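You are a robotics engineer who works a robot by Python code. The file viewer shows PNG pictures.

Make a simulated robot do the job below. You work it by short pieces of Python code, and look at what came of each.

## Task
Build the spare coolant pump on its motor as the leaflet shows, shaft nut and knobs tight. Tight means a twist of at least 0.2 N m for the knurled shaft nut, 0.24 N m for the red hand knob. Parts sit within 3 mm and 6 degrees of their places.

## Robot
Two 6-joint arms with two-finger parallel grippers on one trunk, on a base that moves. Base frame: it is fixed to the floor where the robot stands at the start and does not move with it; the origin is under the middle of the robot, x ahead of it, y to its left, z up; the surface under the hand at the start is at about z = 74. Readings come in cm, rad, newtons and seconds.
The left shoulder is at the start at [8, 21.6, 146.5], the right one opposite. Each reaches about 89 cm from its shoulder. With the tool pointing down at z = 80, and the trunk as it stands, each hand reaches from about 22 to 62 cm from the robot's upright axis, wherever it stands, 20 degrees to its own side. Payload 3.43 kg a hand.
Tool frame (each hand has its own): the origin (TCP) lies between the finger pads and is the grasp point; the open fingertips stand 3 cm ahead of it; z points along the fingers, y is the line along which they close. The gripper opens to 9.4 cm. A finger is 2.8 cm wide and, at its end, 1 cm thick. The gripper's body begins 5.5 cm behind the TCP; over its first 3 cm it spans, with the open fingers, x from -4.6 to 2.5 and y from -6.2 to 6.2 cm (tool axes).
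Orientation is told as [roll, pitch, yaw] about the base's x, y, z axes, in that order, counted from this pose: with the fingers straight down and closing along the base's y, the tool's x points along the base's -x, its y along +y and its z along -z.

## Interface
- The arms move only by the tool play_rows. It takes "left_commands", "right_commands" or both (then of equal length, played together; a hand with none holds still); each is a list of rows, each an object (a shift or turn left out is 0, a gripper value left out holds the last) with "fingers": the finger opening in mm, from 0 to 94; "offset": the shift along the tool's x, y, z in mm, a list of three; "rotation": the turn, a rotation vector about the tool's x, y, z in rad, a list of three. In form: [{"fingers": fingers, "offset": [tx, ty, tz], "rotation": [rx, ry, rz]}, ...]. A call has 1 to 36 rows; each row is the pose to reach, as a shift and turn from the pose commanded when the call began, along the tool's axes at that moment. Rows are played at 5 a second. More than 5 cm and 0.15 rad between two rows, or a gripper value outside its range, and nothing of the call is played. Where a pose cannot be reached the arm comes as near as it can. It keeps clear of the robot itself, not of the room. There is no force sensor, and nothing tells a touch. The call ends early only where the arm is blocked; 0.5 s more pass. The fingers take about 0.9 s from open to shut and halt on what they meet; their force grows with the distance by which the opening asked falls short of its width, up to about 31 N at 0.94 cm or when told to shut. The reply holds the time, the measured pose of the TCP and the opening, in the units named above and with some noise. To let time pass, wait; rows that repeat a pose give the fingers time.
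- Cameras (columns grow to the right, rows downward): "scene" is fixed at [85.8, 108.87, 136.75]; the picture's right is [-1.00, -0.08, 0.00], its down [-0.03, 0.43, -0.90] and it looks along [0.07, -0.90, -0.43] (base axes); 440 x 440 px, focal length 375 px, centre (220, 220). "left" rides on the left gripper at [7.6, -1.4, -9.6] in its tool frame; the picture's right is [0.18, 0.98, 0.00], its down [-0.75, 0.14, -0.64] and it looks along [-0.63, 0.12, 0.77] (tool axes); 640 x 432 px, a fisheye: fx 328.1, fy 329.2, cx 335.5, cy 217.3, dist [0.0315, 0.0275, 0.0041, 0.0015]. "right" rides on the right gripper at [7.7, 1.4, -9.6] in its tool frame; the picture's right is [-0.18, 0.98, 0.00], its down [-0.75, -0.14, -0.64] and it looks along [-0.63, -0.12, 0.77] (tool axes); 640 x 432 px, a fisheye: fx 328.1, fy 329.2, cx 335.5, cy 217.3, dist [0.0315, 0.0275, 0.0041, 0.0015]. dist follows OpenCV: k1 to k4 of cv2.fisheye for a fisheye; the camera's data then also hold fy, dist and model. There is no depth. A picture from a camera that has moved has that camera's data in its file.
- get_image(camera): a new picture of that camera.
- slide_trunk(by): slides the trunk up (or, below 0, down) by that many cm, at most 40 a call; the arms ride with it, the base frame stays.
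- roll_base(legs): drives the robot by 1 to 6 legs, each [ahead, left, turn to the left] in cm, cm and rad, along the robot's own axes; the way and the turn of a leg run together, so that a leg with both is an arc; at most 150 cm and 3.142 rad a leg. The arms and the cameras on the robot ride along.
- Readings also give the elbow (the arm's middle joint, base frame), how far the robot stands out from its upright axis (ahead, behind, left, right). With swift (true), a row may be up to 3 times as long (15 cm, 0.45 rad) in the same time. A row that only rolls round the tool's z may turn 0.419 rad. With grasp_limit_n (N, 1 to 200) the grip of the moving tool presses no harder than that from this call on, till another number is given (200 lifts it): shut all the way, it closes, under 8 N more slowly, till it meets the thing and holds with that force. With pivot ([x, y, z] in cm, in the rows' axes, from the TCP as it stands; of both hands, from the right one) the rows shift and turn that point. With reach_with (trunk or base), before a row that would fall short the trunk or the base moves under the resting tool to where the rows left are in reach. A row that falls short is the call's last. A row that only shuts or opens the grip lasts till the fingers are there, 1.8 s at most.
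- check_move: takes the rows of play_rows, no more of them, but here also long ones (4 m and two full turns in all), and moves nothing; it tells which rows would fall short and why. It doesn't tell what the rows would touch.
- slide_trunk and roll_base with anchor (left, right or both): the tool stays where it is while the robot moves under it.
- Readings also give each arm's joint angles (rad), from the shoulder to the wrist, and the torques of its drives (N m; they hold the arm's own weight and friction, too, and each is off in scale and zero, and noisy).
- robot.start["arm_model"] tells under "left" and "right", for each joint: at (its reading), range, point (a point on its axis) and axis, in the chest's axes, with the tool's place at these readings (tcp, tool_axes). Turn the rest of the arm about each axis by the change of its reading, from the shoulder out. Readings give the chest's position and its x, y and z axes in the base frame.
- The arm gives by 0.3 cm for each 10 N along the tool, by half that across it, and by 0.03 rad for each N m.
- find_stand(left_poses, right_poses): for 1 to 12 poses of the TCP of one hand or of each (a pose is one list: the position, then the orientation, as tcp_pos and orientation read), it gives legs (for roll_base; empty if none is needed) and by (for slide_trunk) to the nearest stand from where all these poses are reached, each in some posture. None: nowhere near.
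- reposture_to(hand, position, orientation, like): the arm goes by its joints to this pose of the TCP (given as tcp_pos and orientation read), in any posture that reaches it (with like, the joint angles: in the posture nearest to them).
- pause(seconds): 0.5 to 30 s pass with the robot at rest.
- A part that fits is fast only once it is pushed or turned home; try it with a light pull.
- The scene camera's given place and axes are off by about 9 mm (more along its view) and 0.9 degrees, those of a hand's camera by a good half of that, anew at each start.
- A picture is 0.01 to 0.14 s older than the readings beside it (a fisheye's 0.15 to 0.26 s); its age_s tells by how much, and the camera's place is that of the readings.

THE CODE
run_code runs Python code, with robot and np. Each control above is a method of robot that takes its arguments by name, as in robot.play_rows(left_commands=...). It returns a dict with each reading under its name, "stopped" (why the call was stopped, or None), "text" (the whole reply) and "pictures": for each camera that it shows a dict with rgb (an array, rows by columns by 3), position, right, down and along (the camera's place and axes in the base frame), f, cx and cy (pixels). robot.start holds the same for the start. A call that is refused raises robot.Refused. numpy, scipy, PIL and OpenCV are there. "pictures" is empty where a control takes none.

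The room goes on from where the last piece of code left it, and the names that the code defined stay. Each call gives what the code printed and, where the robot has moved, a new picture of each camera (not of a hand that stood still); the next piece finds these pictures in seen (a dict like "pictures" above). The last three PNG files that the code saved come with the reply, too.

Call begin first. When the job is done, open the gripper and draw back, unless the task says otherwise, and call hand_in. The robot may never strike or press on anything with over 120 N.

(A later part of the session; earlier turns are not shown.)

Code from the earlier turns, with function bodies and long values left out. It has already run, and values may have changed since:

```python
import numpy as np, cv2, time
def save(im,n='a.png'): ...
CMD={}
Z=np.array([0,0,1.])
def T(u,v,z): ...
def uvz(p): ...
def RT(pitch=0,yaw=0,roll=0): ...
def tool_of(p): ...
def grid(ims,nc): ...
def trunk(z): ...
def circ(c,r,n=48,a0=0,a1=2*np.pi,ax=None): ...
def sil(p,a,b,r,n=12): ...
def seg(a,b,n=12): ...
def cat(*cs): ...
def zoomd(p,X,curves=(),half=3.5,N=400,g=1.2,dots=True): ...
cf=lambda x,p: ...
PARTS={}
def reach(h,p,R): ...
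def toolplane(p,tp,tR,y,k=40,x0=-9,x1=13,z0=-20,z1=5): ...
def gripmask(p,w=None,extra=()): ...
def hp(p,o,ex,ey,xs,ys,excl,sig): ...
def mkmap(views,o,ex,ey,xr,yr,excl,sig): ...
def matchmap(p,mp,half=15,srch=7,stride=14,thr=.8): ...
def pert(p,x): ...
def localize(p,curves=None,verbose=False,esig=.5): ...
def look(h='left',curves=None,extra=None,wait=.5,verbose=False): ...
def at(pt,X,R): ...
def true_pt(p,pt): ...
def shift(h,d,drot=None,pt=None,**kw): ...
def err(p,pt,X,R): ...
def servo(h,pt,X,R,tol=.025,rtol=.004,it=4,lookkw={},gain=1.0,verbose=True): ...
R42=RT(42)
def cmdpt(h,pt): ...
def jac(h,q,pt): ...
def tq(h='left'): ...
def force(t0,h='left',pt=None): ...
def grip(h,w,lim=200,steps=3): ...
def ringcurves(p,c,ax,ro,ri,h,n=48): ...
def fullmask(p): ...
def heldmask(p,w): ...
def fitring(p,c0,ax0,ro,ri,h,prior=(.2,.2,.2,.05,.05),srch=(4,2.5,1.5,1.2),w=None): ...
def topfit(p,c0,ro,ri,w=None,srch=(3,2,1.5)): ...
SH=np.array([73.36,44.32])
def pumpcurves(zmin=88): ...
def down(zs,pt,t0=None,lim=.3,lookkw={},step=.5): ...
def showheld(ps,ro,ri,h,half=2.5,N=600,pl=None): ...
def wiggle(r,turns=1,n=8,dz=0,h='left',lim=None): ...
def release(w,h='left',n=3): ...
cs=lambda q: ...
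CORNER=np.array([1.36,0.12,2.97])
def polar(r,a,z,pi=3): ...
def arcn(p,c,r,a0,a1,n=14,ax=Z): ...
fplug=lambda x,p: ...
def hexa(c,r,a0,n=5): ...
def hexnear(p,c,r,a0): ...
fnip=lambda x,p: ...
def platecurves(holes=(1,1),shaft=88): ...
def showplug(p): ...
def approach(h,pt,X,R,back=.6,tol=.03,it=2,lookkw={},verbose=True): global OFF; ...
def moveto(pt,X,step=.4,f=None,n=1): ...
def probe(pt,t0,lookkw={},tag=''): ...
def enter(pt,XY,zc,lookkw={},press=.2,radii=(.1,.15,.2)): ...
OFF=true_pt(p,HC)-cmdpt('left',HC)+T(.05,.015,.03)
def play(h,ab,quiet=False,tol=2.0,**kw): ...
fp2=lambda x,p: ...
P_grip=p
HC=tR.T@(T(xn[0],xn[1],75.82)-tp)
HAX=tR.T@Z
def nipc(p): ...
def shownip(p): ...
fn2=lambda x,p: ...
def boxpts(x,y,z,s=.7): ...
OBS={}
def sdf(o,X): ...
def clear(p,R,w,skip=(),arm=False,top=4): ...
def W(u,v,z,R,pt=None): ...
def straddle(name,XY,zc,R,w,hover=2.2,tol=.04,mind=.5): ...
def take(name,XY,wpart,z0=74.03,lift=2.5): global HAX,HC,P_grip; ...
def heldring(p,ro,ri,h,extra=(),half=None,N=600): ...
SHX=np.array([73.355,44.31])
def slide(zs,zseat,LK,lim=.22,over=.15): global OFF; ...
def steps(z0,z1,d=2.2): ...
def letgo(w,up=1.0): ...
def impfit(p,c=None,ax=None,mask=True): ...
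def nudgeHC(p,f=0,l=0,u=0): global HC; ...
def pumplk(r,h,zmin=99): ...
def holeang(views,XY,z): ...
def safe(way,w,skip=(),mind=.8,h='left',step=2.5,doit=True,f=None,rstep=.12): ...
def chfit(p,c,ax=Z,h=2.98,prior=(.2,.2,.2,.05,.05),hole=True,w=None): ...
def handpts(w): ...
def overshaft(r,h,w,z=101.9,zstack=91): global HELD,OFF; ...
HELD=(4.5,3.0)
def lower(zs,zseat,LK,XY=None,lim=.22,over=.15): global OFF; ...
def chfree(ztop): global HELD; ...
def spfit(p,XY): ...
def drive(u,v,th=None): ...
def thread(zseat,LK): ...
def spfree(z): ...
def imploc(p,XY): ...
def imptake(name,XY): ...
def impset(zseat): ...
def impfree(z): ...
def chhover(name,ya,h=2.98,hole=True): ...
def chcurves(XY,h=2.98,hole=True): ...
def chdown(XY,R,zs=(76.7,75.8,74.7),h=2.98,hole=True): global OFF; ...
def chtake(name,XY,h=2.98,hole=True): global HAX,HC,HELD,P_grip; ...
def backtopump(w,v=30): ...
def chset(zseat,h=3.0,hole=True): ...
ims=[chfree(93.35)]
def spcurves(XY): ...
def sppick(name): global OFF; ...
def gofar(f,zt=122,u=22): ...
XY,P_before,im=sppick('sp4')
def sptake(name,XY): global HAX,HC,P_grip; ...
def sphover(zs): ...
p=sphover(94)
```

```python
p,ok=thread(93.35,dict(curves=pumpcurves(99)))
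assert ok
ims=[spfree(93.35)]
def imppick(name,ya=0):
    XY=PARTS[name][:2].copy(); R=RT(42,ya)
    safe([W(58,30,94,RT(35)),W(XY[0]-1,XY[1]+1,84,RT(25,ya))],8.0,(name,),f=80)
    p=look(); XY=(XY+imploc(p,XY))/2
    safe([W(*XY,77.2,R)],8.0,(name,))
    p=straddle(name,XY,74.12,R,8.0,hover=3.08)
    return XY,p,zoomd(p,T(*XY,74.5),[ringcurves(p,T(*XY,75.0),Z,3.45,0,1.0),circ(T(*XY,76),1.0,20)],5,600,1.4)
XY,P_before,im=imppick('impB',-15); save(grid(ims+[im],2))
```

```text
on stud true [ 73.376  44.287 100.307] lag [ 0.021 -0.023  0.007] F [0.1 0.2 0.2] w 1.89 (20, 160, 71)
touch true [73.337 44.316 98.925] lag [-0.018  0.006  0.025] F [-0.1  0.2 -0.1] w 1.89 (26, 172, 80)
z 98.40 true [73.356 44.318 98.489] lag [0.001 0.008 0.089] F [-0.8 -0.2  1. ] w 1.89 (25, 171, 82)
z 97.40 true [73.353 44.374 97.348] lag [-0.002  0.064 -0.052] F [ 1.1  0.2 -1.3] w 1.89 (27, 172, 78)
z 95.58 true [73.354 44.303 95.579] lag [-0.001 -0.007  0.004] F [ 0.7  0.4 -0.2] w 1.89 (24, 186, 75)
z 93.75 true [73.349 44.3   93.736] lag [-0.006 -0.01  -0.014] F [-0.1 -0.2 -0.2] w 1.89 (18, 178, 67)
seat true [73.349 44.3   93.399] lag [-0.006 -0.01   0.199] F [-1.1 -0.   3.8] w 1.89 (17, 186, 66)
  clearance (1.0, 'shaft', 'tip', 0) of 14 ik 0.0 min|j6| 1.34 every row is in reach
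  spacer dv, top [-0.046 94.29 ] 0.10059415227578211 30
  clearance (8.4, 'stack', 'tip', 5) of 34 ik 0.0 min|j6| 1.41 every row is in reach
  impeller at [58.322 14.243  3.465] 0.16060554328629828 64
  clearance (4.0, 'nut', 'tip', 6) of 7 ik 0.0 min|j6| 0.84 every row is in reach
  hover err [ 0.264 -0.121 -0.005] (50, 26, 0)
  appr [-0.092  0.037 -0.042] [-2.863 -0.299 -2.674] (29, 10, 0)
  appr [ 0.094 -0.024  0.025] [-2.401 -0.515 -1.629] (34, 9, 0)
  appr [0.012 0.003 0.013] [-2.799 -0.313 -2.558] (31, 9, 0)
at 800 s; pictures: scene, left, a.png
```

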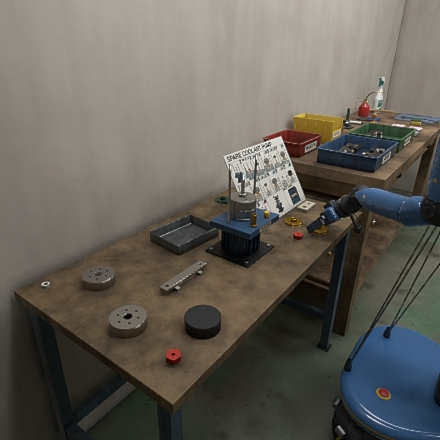

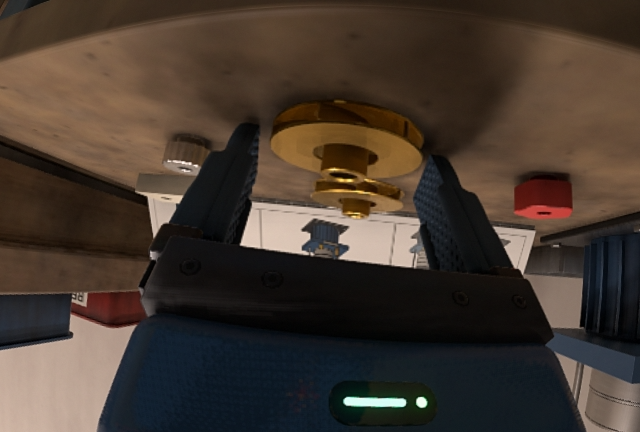

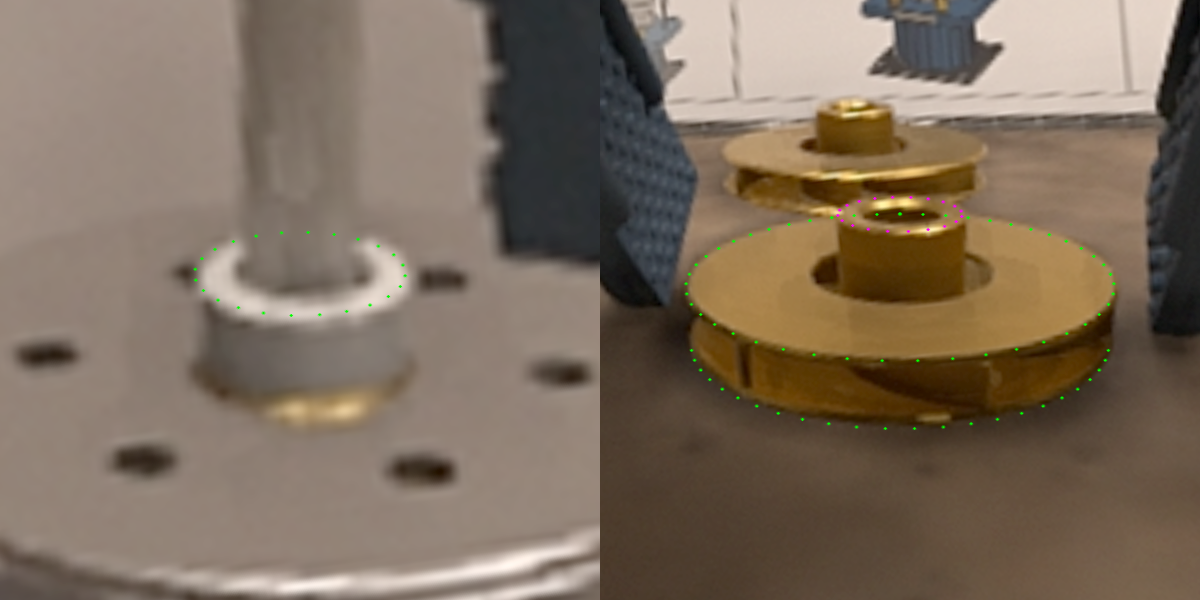

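```python
def imptake(name,XY):
    global HELD
    p=take(name,XY,69,lift=2); x2,cv=impfit(p)
    assert abs(x2[3])<.03 and abs(x2[4])<.02 and abs(x2[0])<.4
    nudgeHC(p,.04,0,.02); HELD=(3.6,2.0)
    return p
p=imptake('impB',XY)
safe([W(57,16,86,RT(42,-15),HC),W(58,32,100,R42,HC),W(64,44.3,103,R42,HC),W(*SH,102.6,R42,HC)],7.0); HELD=None
p,ok=impset(94.35)
save(heldring(p,3.47,0,.96,[pumpcurves(96)(p)],N=700))
```

```text
width 6.8
  held at [1.369 0.089 3.028]
  fit fwd,left,up,tiltf,tiltl [ 0.019  0.015  0.017  0.004 -0.003] 0.22 78
  clearance (1.6, 'shaft', 'held', 56) of 58 ik 0.0 min|j6| 0.83 every row is in reach
  appr [ 0.024 -0.027 -0.078] [3.573 1.295 3.655] (16, 165, 85)
  appr [-0.015  0.021 -0.01 ] [3.447 1.348 3.495] (16, 160, 84)
  fit fwd,left,up,tiltf,tiltl [ 0.119  0.007 -0.06   0.003 -0.001] 0.13 85
on stud true [ 73.321  44.27  100.34 ] lag [-0.034 -0.04   0.04 ] F [-0.2 -0.3  0.3] w 6.8 (21, 167, 72)
touch true [73.391 44.302 98.982] lag [ 0.036 -0.008  0.082] F [ 0.5  0.3 -1. ] w 6.8 (24, 161, 75)
z 98.40 true [73.388 44.295 98.487] lag [ 0.033 -0.015  0.087] F [-0.7  0.4  1.1] w 6.8 (25, 171, 75)
z 97.40 true [73.399 44.303 97.431] lag [ 0.044 -0.007  0.031] F [ 0.7 -0.3 -1.2] w 6.8 (26, 173, 73)
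z 96.08 true [73.387 44.296 96.041] lag [ 0.032 -0.014 -0.034] F [ 0.  -0.2 -0.2] w 6.8 (24, 177, 69)
z 94.75 true [73.418 44.31  94.789] lag [0.063 0.    0.039] F [-0.2  0.4  0.7] w 6.8 (19, 177, 66)
seat true [73.373 44.291 94.392] lag [ 0.018 -0.019  0.192] F [0.6 0.2 4.5] w 6.8 (18, 178, 62)
  fit fwd,left,up,tiltf,tiltl [ 0.012  0.011 -0.02   0.006  0.   ] 0.18 79
at 825 s; pictures: scene, left, a.png
```

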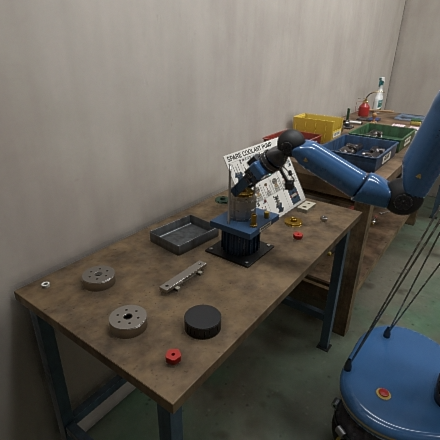

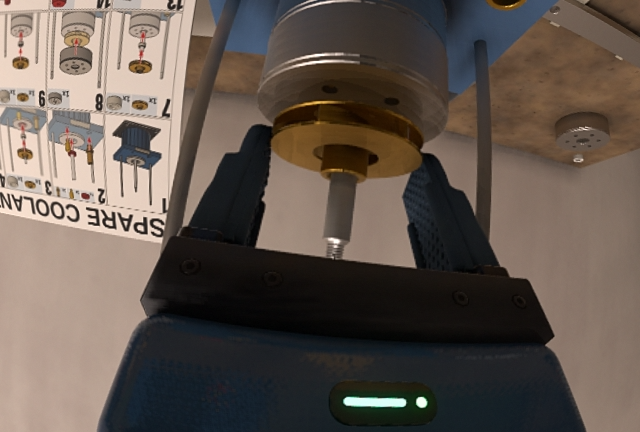

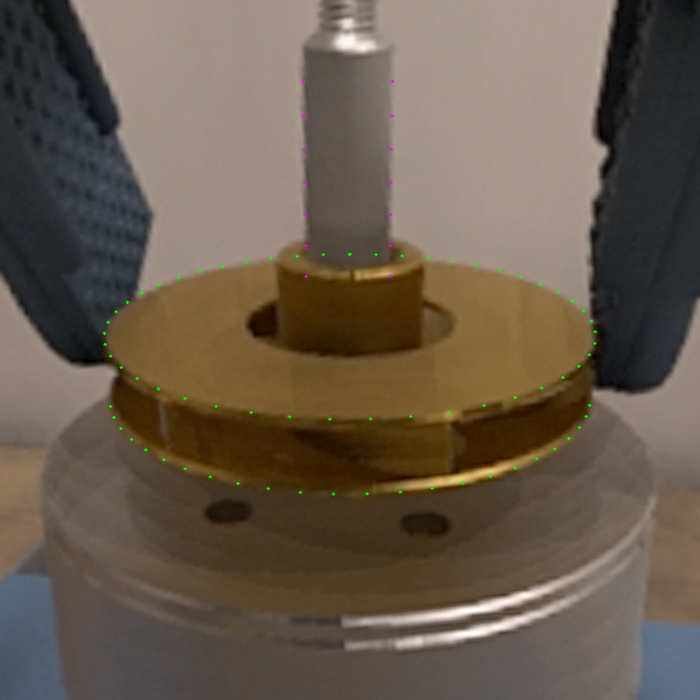

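```python
ims=[impfree(94.35)]
gofar(94,123,23)
def chhover(name,ya,h=2.98,hole=True):
    R=RT(42,ya); XY=PARTS[name][:2].copy(); zt=74.03+h
    safe([W(XY[0]-2,XY[1],85,R),W(*XY,zt+1.2,R)],9.4,(name,),f=94)
    p=look(verbose=True); x,cv=chfit(p,T(*XY,74.03),h=h,hole=hole,prior=(.2,.2,.003,.001,.001))
    assert np.abs(x[:2]).max()<.3
    print('  holes',holeang([p],XY,zt) if hole else None)
    p=look(wait=0,curves=chcurves(XY,h,hole))
    e,_=err(p,CORNER,T(*XY,zt+.5),R); shift('left',e,step=.3)
    return XY,R,zoomd(p,T(*XY,76),[chcurves(XY,h,hole)(p)],6.5,600,1.4)
XY,R,im=chhover('ch4',-16); ims.append(im)
P_before=chdown(XY,R)
p,im=chtake('ch4',XY); save(grid(ims+[im],3))
```

```text
clearance (0.9, 'imp', 'tip', 0) of 16 ik 0.0 min|j6| 1.37 every row is in reach
  impeller dv, top [-0.04  95.266] 0.28448209872740315 60
  clearance (9.9, 'rodL', 'tip', 2) of 4 ik 0.0 min|j6| 1.63 every row is in reach
  drive clearance (10.0, 'rodL', 'tip')
base (array([ 13.155,  56.747, 137.69 ]), np.float64(-0.5535220331017092)) [49.8, 40.6, 37.4, 61.8]
  clearance (14.6, 'rodL', 'tip', 18) of 19 ik 0.0 min|j6| 1.69 every row is in reach
  drive clearance (14.1, 'rodL', 'finger')
base (array([ 22.975,  57.039, 137.71 ]), np.float64(-0.5535220331017092)) [59.2, 41.2, 37.3, 61.7]
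base (array([ 23.053,  56.97 , 123.02 ]), np.float64(-0.5535220331017092))
  clearance (5.5, 'ch2', 'cam', 27) of 28 ik 0.0 min|j6| 1.18 every row is in reach
loc (18, 0, 0) d [ 0.038 -0.026  0.083] [-1.861 -0.586  0.938] sd [0.025 0.024 0.025] res 0.15746163289458082
  fit fwd,left,up,tiltf,tiltl [ 0.12   0.024 -0.028 -0.004 -0.001] 0.21 104
  holes [(-16.0, 2.7, 0.183)]
  appr [ 0.018  0.001 -0.008] [-1.894 -1.916 -2.376] (14, 0, 90)
z 76.7 true [94.832 85.19  76.605] lag [-0.029  0.084 -0.095] F [-0.1  0.  -0. ] w 9.41 (12, 0, 83)
z 75.8 true [94.958 85.106 75.79 ] lag [ 0.098  0.    -0.01 ] F [-0.4  0.   0.5] w 9.41 (10, 0, 73)
z 74.7 true [94.818 85.078 74.716] lag [-0.042 -0.028  0.016] F [ 0.3 -0.  -0.6] w 9.41 (6, 0, 62)
width 8.84
  held at [1.763 0.098 3.443]
  load [ 0.175 -0.225 -1.421]
  fit fwd,left,up,tiltf,tiltl [ 0.035  0.011 -0.006  0.002 -0.001] 0.14 94
  HC [1.77  0.108 3.443]
at 856 s; pictures: scene, right, left, a.png
```

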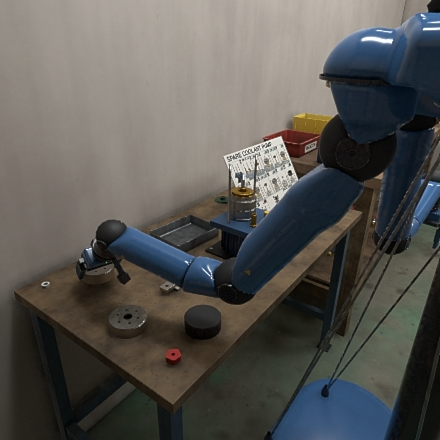

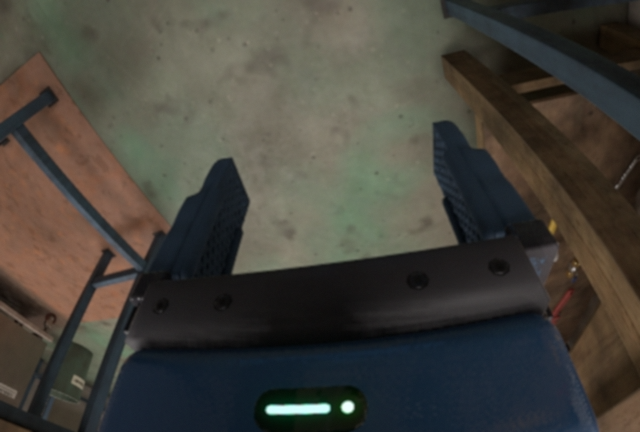

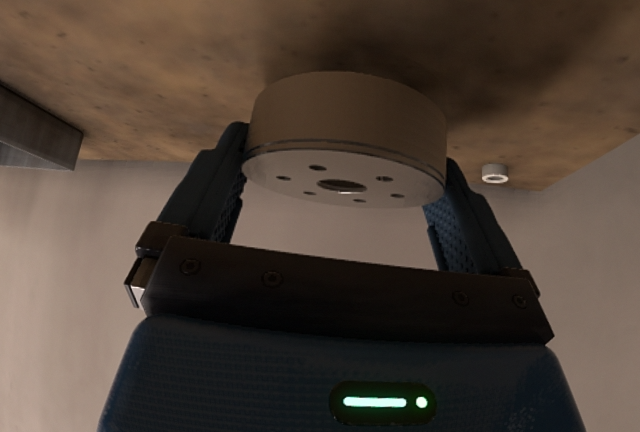

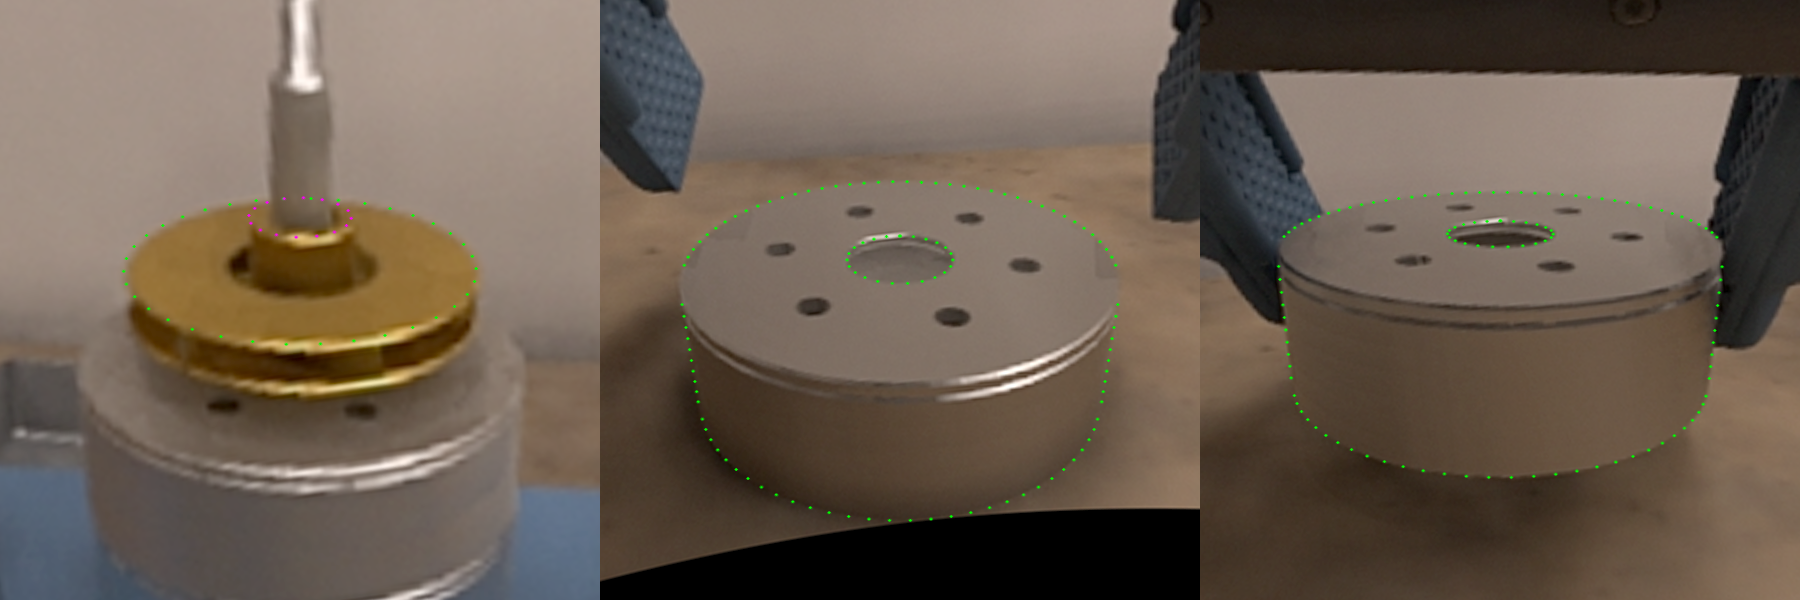

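```python
backtopump(9.0,44)
p,ok,im=chset(93.35); save(im)
```

```text
clearance (3.5, 'table', 'held', 0) of 26 ik 0.0 min|j6| 1.18 every row is in reach
base (array([ 23.042,  57.045, 137.85 ]), np.float64(-0.5535220331017092))
  clearance (14.5, 'rodL', 'finger', 10) of 11 ik 0.0 min|j6| 1.65 every row is in reach
  drive clearance (14.6, 'rodL', 'finger')
base (array([ 12.913,  56.986, 137.8  ]), np.float64(-0.5516877402003819)) [49.0, 40.7, 37.3, 61.7]
  drive clearance (10.5, 'rodL', 'held')
base (array([ 12.992,  44.026, 137.8  ]), np.float64(-0.5535220331017092)) [49.0, 40.6, 33.1, 61.8]
  clearance (5.4, 'shaft', 'held', 15) of 16 ik 0.0 min|j6| 1.67 every row is in reach
  off [ 0.003 -0.039  0.084] [ 2.635 -0.632 -0.273]
  at [ 68.444  44.306 101.798]
  appr [ 0.082  0.087 -0.281] [ 1.853 -1.521  0.352] (15, 146, 69)
  appr [-0.048  0.007  0.012] [ 1.854 -2.463  0.553] (15, 147, 69)
  appr [-0.017 -0.065 -0.04 ] [ 1.793 -2.069  0.569] (16, 147, 69)
  fit fwd,left,up,tiltf,tiltl [ 0.06   0.    -0.006  0.003 -0.001] 0.13 94
z 100.00 true [73.412 44.342 99.99 ] lag [ 0.057  0.032 -0.01 ] F [ 0.3 -0.1 -0.4] w 8.84 (20, 155, 64)
z 98.35 true [73.289 44.339 98.372] lag [-0.066  0.029  0.022] F [-0.2 -0.2  0.1] w 8.84 (26, 166, 61)
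z 96.70 true [73.388 44.304 96.715] lag [ 0.033 -0.006  0.015] F [ 0.9 -0.1 -0.7] w 8.84 (26, 176, 59)
z 95.05 true [73.39  44.272 95.048] lag [ 0.035 -0.038 -0.002] F [ 0.4  0.  -0.5] w 8.84 (24, 185, 53)
z 94.25 true [73.33  44.355 94.275] lag [-0.025  0.045  0.025] F [-0. -0.  0.] w 8.84 (22, 175, 49)
z 93.85 true [73.304 44.292 93.84 ] lag [-0.051 -0.018 -0.01 ] F [-0.6 -0.1  0.4] w 8.84 (18, 175, 48)
seat true [73.375 44.275 93.412] lag [ 0.02  -0.035  0.212] F [-0.5  0.6  7. ] w 8.84 (18, 183, 47)
at 887 s; pictures: scene, right, left, a.png
```

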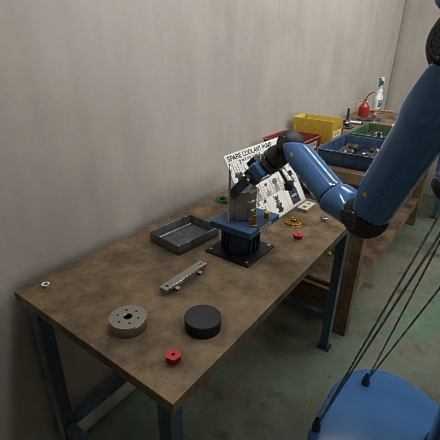

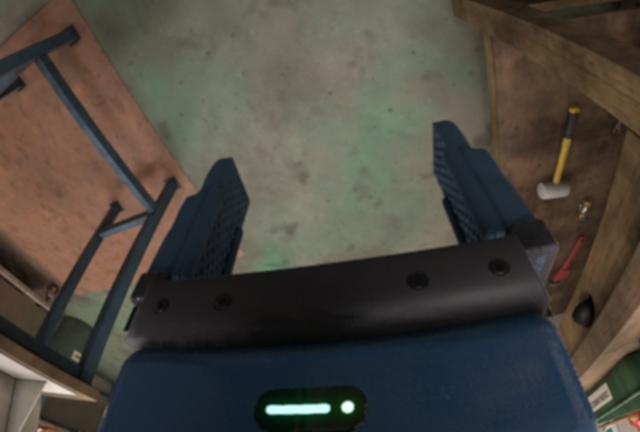

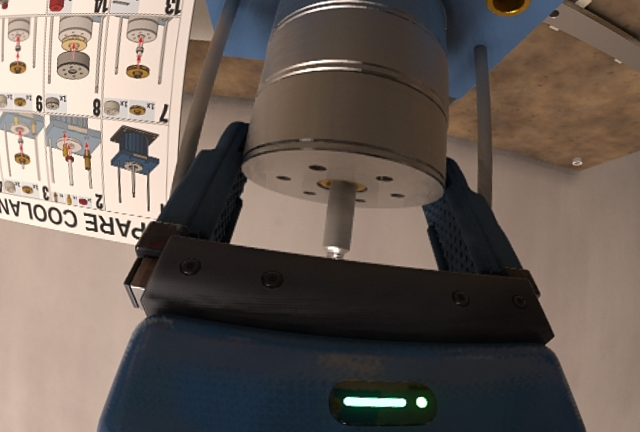

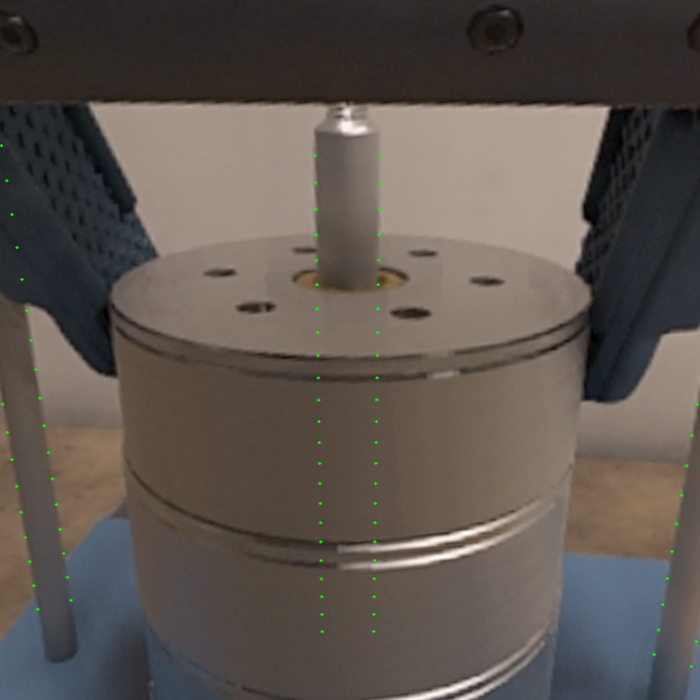

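```python
OBS.pop('imp',None)
ims=[chfree(96.35)]
gofar(32,119,24)
XY,P_before,im=sppick('sp3'); save(grid(ims+[im],2))
```

```text
clearance (3.1, 'rodL', 'tip', 0) of 9 ik 0.0 min|j6| 1.53 every row is in reach
  fit fwd,left,up,tiltf,tiltl [-0.113 -0.038  0.095  0.012  0.008] 0.18 99
  clearance (9.3, 'rodL', 'tip', 0) of 3 ik 0.0 min|j6| 1.73 every row is in reach
  drive clearance (10.0, 'rodL', 'tip')
base (array([ 13.013,  56.919, 137.82 ]), np.float64(-0.5532993299891444)) [49.9, 40.6, 37.3, 61.5]
  clearance (8.8, 'rodL', 'tip', 3) of 17 ik 0.0 min|j6| 1.69 every row is in reach
  drive clearance (15.1, 'rodL', 'body')
base (array([ 23.85 ,  56.897, 137.85 ]), np.float64(-0.5531617059656484)) [58.6, 41.2, 37.2, 61.7]
base (array([ 23.92 ,  57.011, 119.14 ]), np.float64(-0.5531617059656484))
  clearance (3.2, 'wall', 'tip', 36) of 37 ik 0.0 min|j6| 1.12 every row is in reach
loc (26, 0, 0) d [0.058 0.004 0.061] [-0.739 -0.437  0.346] sd [0.027 0.017 0.025] res 0.06767628113934165
  spacer at [105.206  95.539   1.048] 0.13845147447311762 51
  clearance (1.2, 'wall', 'tip', 5) of 6 ik 0.0 min|j6| 0.91 every row is in reach
  off [-0.001  0.051  0.026]
  appr [-0.011 -0.02   0.003] [ 4.371 -1.047  0.093] (12, 0, 56)
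  F [ 0.394 -0.088 -0.197]
at 914 s; pictures: scene, right, left, a.png
```

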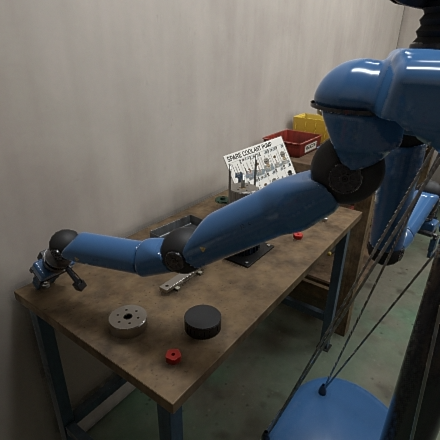

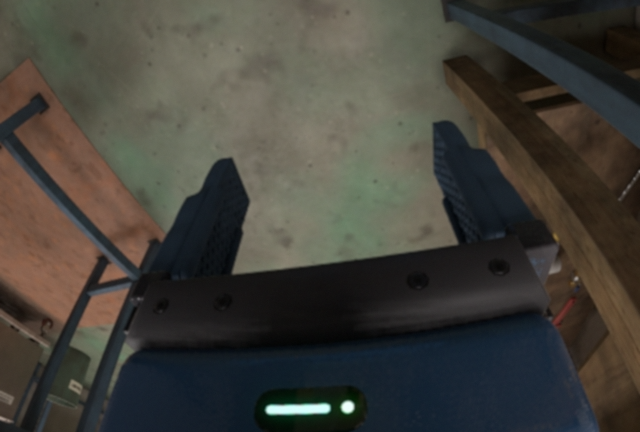

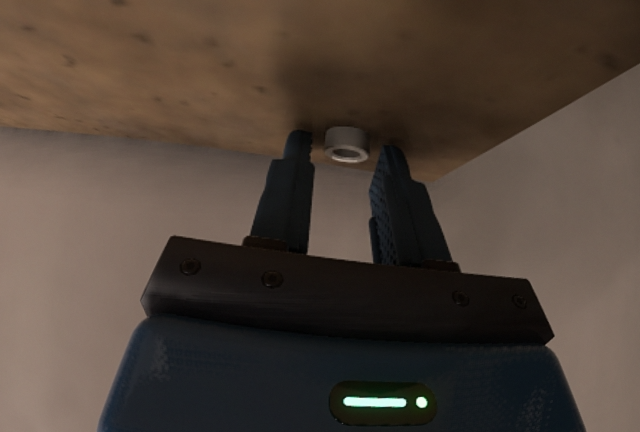

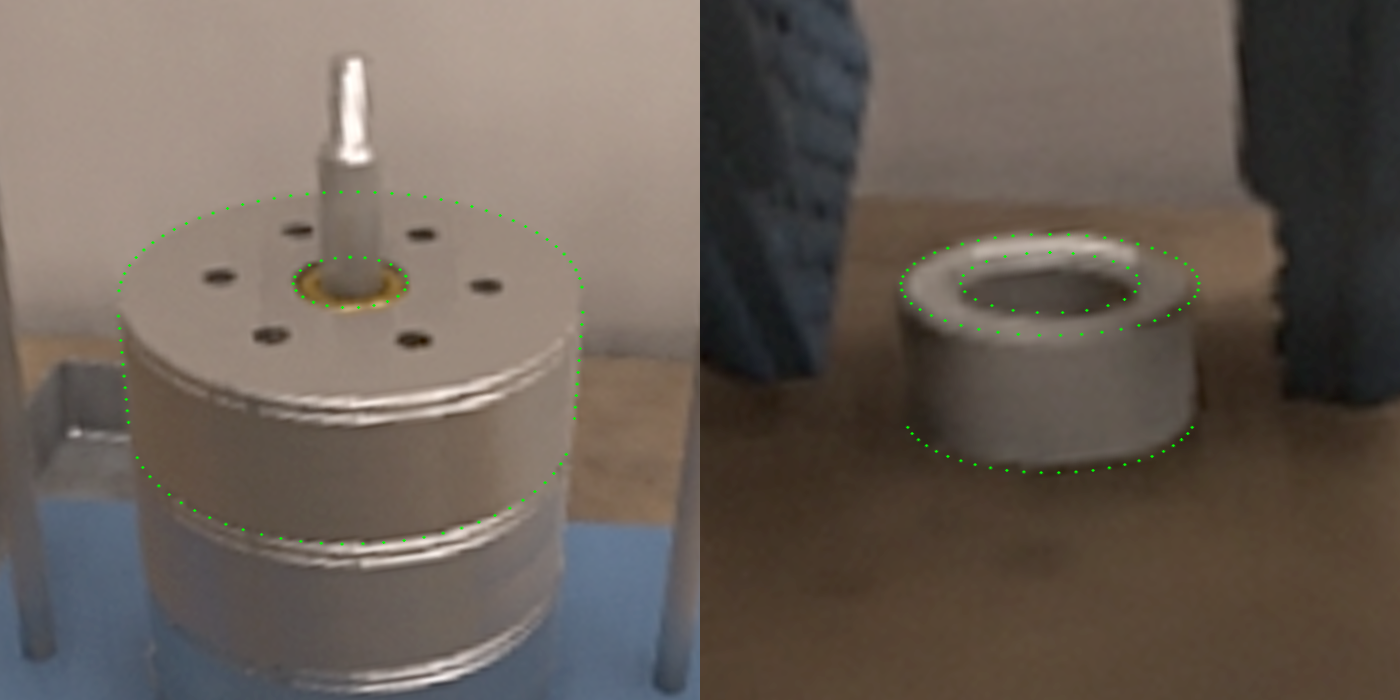

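```python
sptake('sp3',XY)
backtopump(2.1,14)
p=sphover(97)
save(heldring(p,1.05,.63,1.0,[pumpcurves(97)(p)],half=3))
```

```text
width 2.01
  held at [1.427 0.1   3.028] [1.392 0.095 3.06 ]
  clearance (1.7, 'wall', 'tip', 0) of 40 ik 0.0 min|j6| 0.97 every row is in reach
base (array([ 23.823,  56.998, 137.9  ]), np.float64(-0.5531617059656484))
  clearance (16.4, 'rodL', 'body', 11) of 12 ik 0.0 min|j6| 1.65 every row is in reach
  drive clearance (16.4, 'rodL', 'body')
base (array([ 12.918,  57.036, 137.82 ]), np.float64(-0.5532142464447692)) [48.1, 40.6, 37.2, 61.7]
  drive clearance (11.5, 'stack', 'tip')
base (array([ 13.001,  14.406, 137.95 ]), np.float64(-0.5516353295992803)) [48.1, 40.6, 36.5, 61.8]
  clearance (1.7, 'shaft', 'tip', 25) of 26 ik 0.0 min|j6| 1.55 every row is in reach
  appr [-0.004  0.063 -0.109] [ 1.85  -1.621 -0.263] (16, 165, 73)
  appr [-0.077 -0.018 -0.007] [ 1.767 -1.222 -0.26 ] (17, 156, 73)
at 939 s; pictures: scene, right, left, a.png
```

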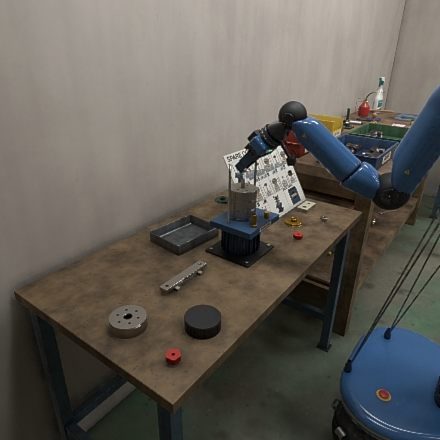

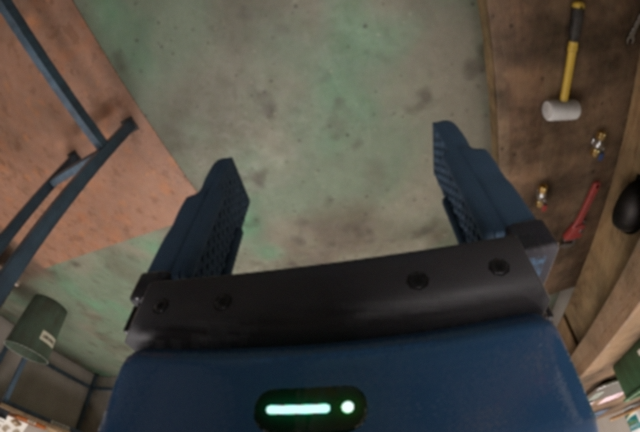

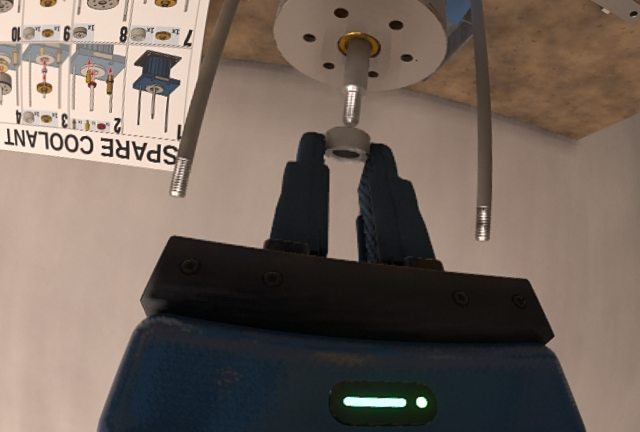

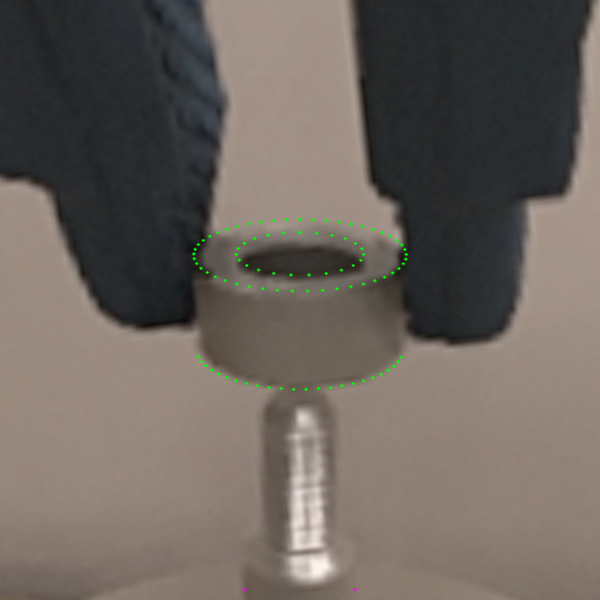

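```python
p,ok=thread(96.35,dict(curves=pumpcurves(99)))
assert ok
ims=[spfree(96.35)]
XY,P_before,im=imppick('impC',-10); save(grid(ims+[im],2))
```

```text
on stud true [ 73.404  44.339 100.318] lag [0.049 0.029 0.018] F [ 0.4  0.2 -0.5] w 2.01 (20, 162, 75)
touch true [73.316 44.375 98.854] lag [-0.039  0.065 -0.046] F [-0.3 -0.2  0.6] w 2.01 (25, 172, 80)
z 98.40 true [73.353 44.367 98.397] lag [-0.002  0.057 -0.003] F [ 0.2 -0.1 -0.5] w 2.01 (25, 171, 83)
z 97.40 true [73.388 44.365 97.415] lag [0.033 0.055 0.015] F [ 0.8  0.1 -0.6] w 2.01 (26, 171, 80)
z 96.75 true [73.378 44.369 96.736] lag [ 0.023  0.059 -0.014] F [-0.4  0.   0.2] w 2.01 (25, 177, 78)
seat true [73.405 44.366 96.376] lag [0.05  0.056 0.176] F [-3.5  0.5  5.5] w 2.01 (25, 176, 76)
  clearance (1.1, 'shaft', 'tip', 0) of 14 ik 0.0 min|j6| 1.43 every row is in reach
  spacer dv, top [-0.054 97.273] 0.18149574199613355 30
  clearance (7.3, 'plate', 'tip', 22) of 38 ik 0.0 min|j6| 1.35 every row is in reach
  impeller at [68.474 14.177  3.463] 0.13244367870497922 58
  clearance (5.2, 'leaf', 'tip', 6) of 7 ik 0.0 min|j6| 0.8 every row is in reach
  hover err [-0.106  0.064  0.046] (87, 42, 0)
  appr [-0.043  0.073 -0.046] [-1.203  3.458  1.809] (46, 16, 0)
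  appr [ 0.028 -0.008  0.024] [-2.489  2.044  0.041] (50, 15, 0)
at 964 s; pictures: scene, left, a.png
```

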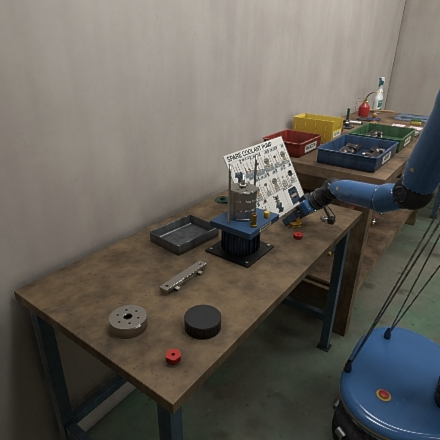

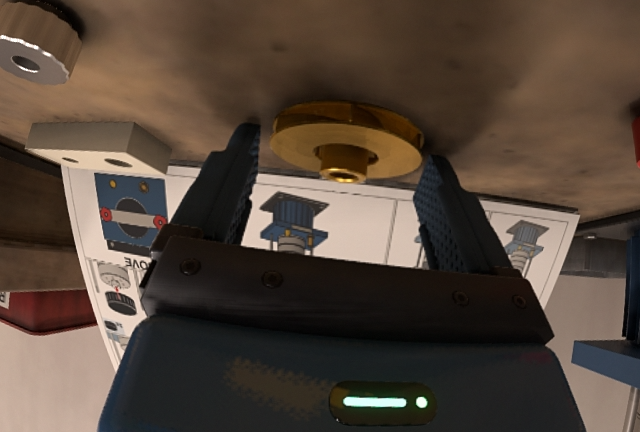

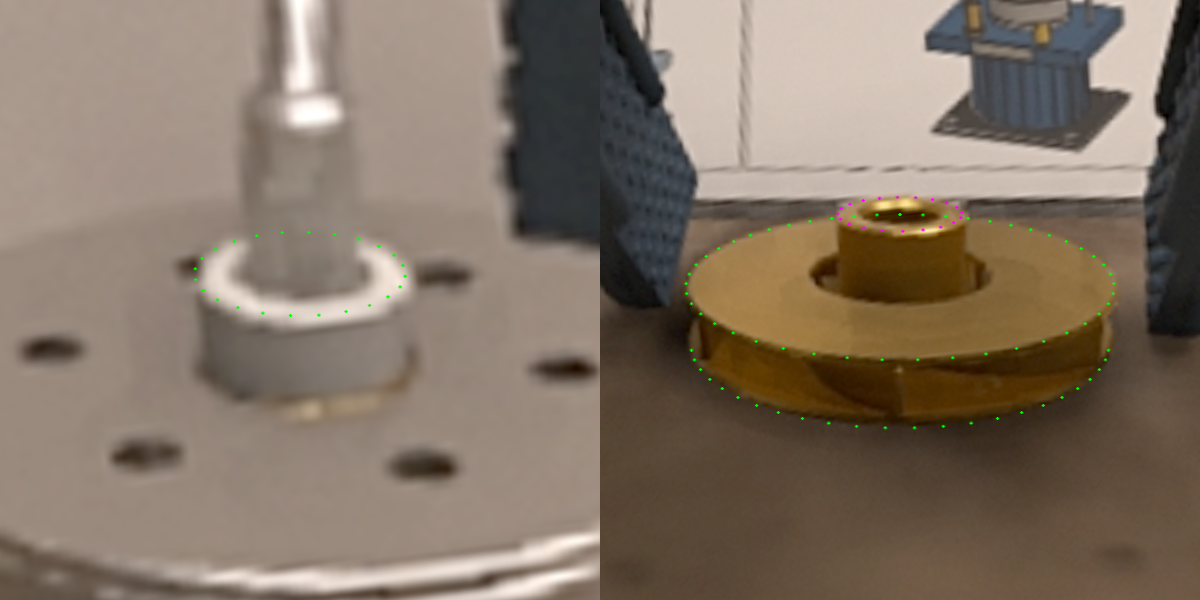

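```python
p=imptake('impC',XY)
safe([W(64,15,84,RT(42,-10),HC),W(58,30,100,R42,HC),W(64,44.3,103,R42,HC),W(*SH,102.6,R42,HC)],7.0); HELD=None
p,ok=impset(97.35)
save(heldring(p,3.47,0,.96,[pumpcurves(99)(p)],N=700))
```

```text
width 7.0
  held at [1.363 0.116 3.014]
  fit fwd,left,up,tiltf,tiltl [ 0.115  0.003 -0.029  0.001 -0.   ] 0.19 90
  clearance (1.6, 'shaft', 'held', 57) of 59 ik 0.0 min|j6| 0.8 every row is in reach
  appr [-0.045  0.07  -0.105] [-1.994  0.439  2.169] (16, 159, 72)
  appr [ 0.045 -0.038  0.028] [-1.967  0.282  2.284] (16, 159, 72)
  fit fwd,left,up,tiltf,tiltl [ 0.154 -0.001 -0.076 -0.001  0.   ] 0.16 83
on stud true [ 73.318  44.269 100.288] lag [-0.037 -0.041 -0.012] F [ 0.4 -0.3 -0.2] w 7.0 (19, 167, 73)
touch true [73.374 44.306 98.878] lag [ 0.019 -0.004 -0.022] F [ 0.4  0.1 -0.1] w 7.0 (24, 173, 71)
z 98.40 true [73.356 44.304 98.409] lag [ 0.001 -0.006  0.009] F [0.7 1.2 0.6] w 7.0 (25, 171, 73)
z 97.75 true [73.359 44.299 97.729] lag [ 0.004 -0.011 -0.021] F [ 0.7  0.8 -0.4] w 7.0 (26, 171, 71)
seat true [73.326 44.34  97.406] lag [-0.029  0.03   0.206] F [-1.3 -1.4  4.5] w 7.0 (26, 179, 68)
  fit fwd,left,up,tiltf,tiltl [ 0.09   0.    -0.056  0.001  0.001] 0.17 92
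at 985 s; pictures: scene, left, a.png
```

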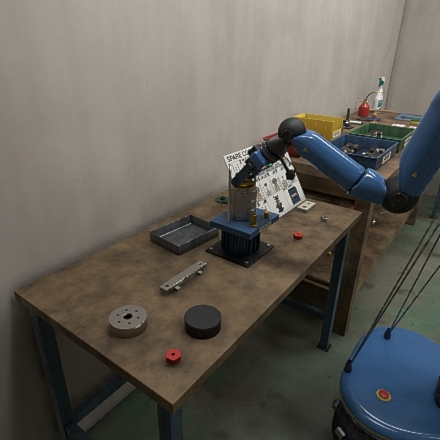

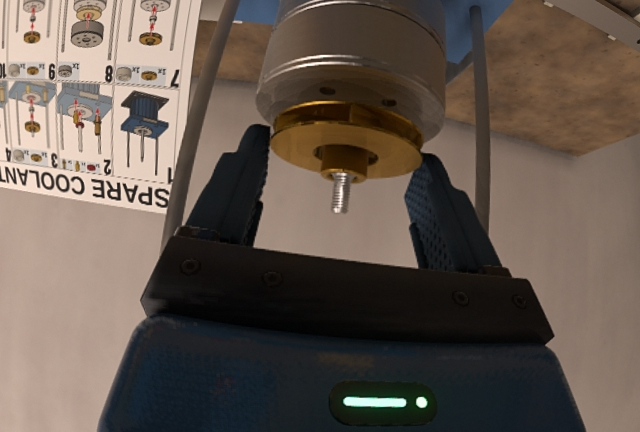

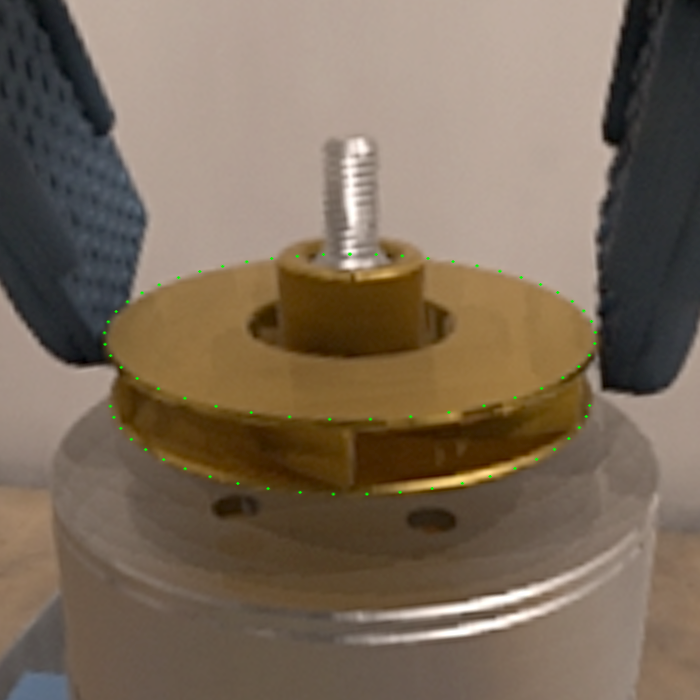

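```python
ims=[impfree(97.35)]
safe([W(61,45,104,R42)],9.4,f=94)
drive(14,57)
XY,R,im=chhover('ch2',-4.5); ims.append(im)
P_before=chdown(XY,R)
p,im=chtake('ch2',XY); save(grid(ims+[im],3))
```

```text
clearance (1.1, 'imp', 'tip', 0) of 16 ik 0.0 min|j6| 1.45 every row is in reach
  impeller dv, top [-0.017 98.228] 0.3380667501886321 60
  clearance (9.9, 'rodL', 'tip', 0) of 1 ik 0.0 min|j6| 1.69 every row is in reach
  drive clearance (9.6, 'rodL', 'tip')
base (array([ 14.013,  56.937, 137.77 ]), np.float64(-0.5532142464447692)) [50.2, 40.7, 37.2, 61.9]
  clearance (5.9, 'knob2', 'cam', 30) of 31 ik 0.0 min|j6| 0.86 every row is in reach
loc (42, 0, 0) d [-0.028 -0.025  0.049] [-0.831  0.143 -0.489] sd [0.014 0.023 0.022] res 0.09651009493266827
  fit fwd,left,up,tiltf,tiltl [-0.     0.009  0.015 -0.002 -0.001] 0.17 95
  holes [(-3.1, 2.7, 0.191)]
  appr [-0.01   0.025  0.022] [-1.344  1.078 -0.404] (27, 0, 90)
z 76.7 true [74.146 92.436 76.648] lag [ 0.043 -0.03  -0.052] F [ 0.5  0.2 -0.6] w 9.41 (21, 0, 87)
z 75.8 true [74.062 92.432 75.783] lag [-0.041 -0.034 -0.017] F [-0.3  0.1  0.4] w 9.41 (23, 0, 80)
z 74.7 true [74.084 92.547 74.708] lag [-0.019  0.081  0.008] F [0.  0.3 0.2] w 9.41 (25, 0, 73)
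width 8.87
  held at [1.84  0.085 3.479]
  load [ 1.508  0.034 -6.032]
  fit fwd,left,up,tiltf,tiltl [ 0.055  0.024 -0.005 -0.002 -0.   ] 0.14 92
  HC [1.833 0.109 3.494]
at 1008 s; pictures: scene, right, left, a.png
```

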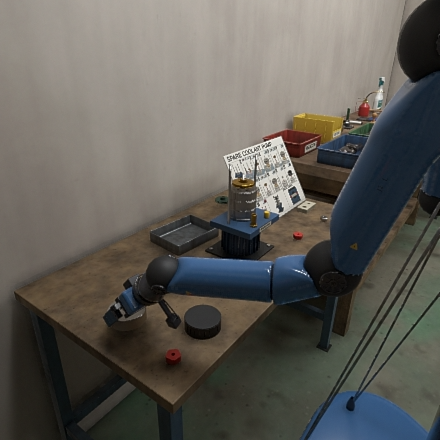

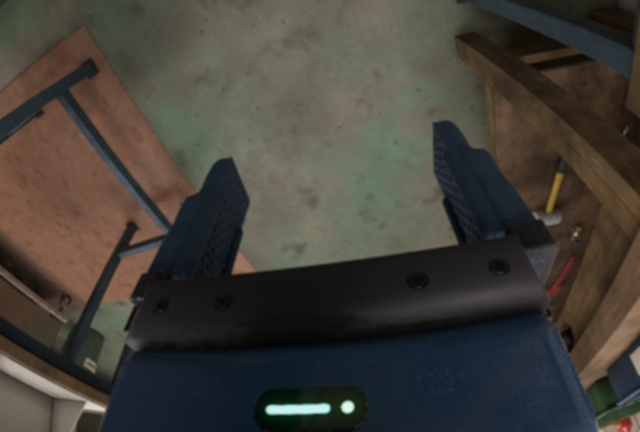

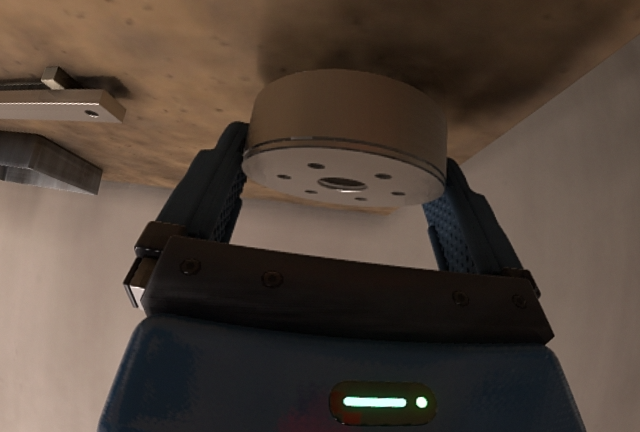

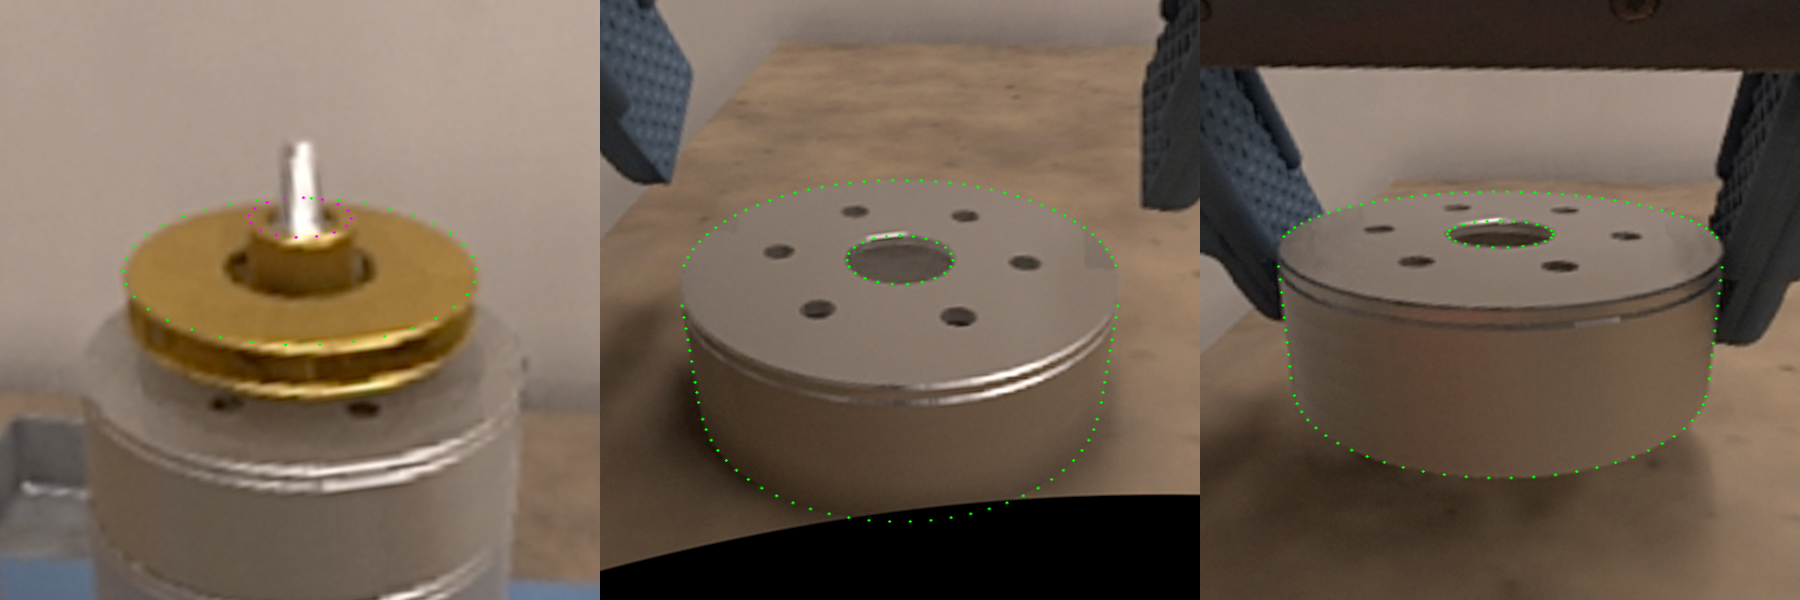

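```python
safe([W(72,90,86,R,HC),W(62,72,102,R42,HC)],9.0)
drive(13,44)
p,ok,im=chset(96.35); save(im)
```

```text
clearance (3.3, 'table', 'held', 0) of 38 ik 0.0 min|j6| 0.86 every row is in reach
  drive clearance (9.6, 'rodL', 'held')
base (array([ 12.976,  44.11 , 137.74 ]), np.float64(-0.5517729039661177)) [50.0, 41.0, 31.8, 61.7]
  clearance (4.4, 'imp', 'held', 14) of 16 ik 0.0 min|j6| 1.64 every row is in reach
  off [-0.076 -0.112 -0.044] [ 4.945 -1.471  0.929]
  at [ 68.505  44.294 101.926]
  appr [ 0.109 -0.036 -0.296] [ 4.78  -2.648  2.001] (16, 146, 60)
  appr [-0.072 -0.038 -0.049] [ 4.65  -3.167  1.826] (16, 146, 60)
  appr [-0.011 -0.009  0.057] [ 4.705 -2.188  1.775] (16, 146, 59)
  fit fwd,left,up,tiltf,tiltl [ 0.046  0.003 -0.005 -0.002 -0.001] 0.12 97
z 100.00 true [73.345 44.282 99.987] lag [-0.01  -0.028 -0.013] F [ 0.3 -0.1 -0. ] w 8.87 (21, 155, 61)
z 99.03 true [73.4   44.311 99.054] lag [0.045 0.001 0.029] F [-0.2 -0.   0.1] w 8.87 (24, 167, 63)
z 98.05 true [73.396 44.305 98.058] lag [ 0.041 -0.005  0.008] F [ 0.6 -0.1 -0.8] w 8.87 (26, 171, 63)
z 97.25 true [73.306 44.265 97.289] lag [-0.049 -0.045  0.039] F [-0.4  0.2  0.4] w 8.87 (26, 171, 60)
z 96.85 true [73.38  44.328 96.834] lag [ 0.025  0.018 -0.016] F [ 0.4 -0.1 -0.3] w 8.87 (27, 171, 57)
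seat true [73.346 44.316 96.423] lag [-0.009  0.006  0.223] F [-0.3  0.1  7. ] w 8.87 (26, 178, 58)
at 1032 s; pictures: scene, right, left, a.png
```

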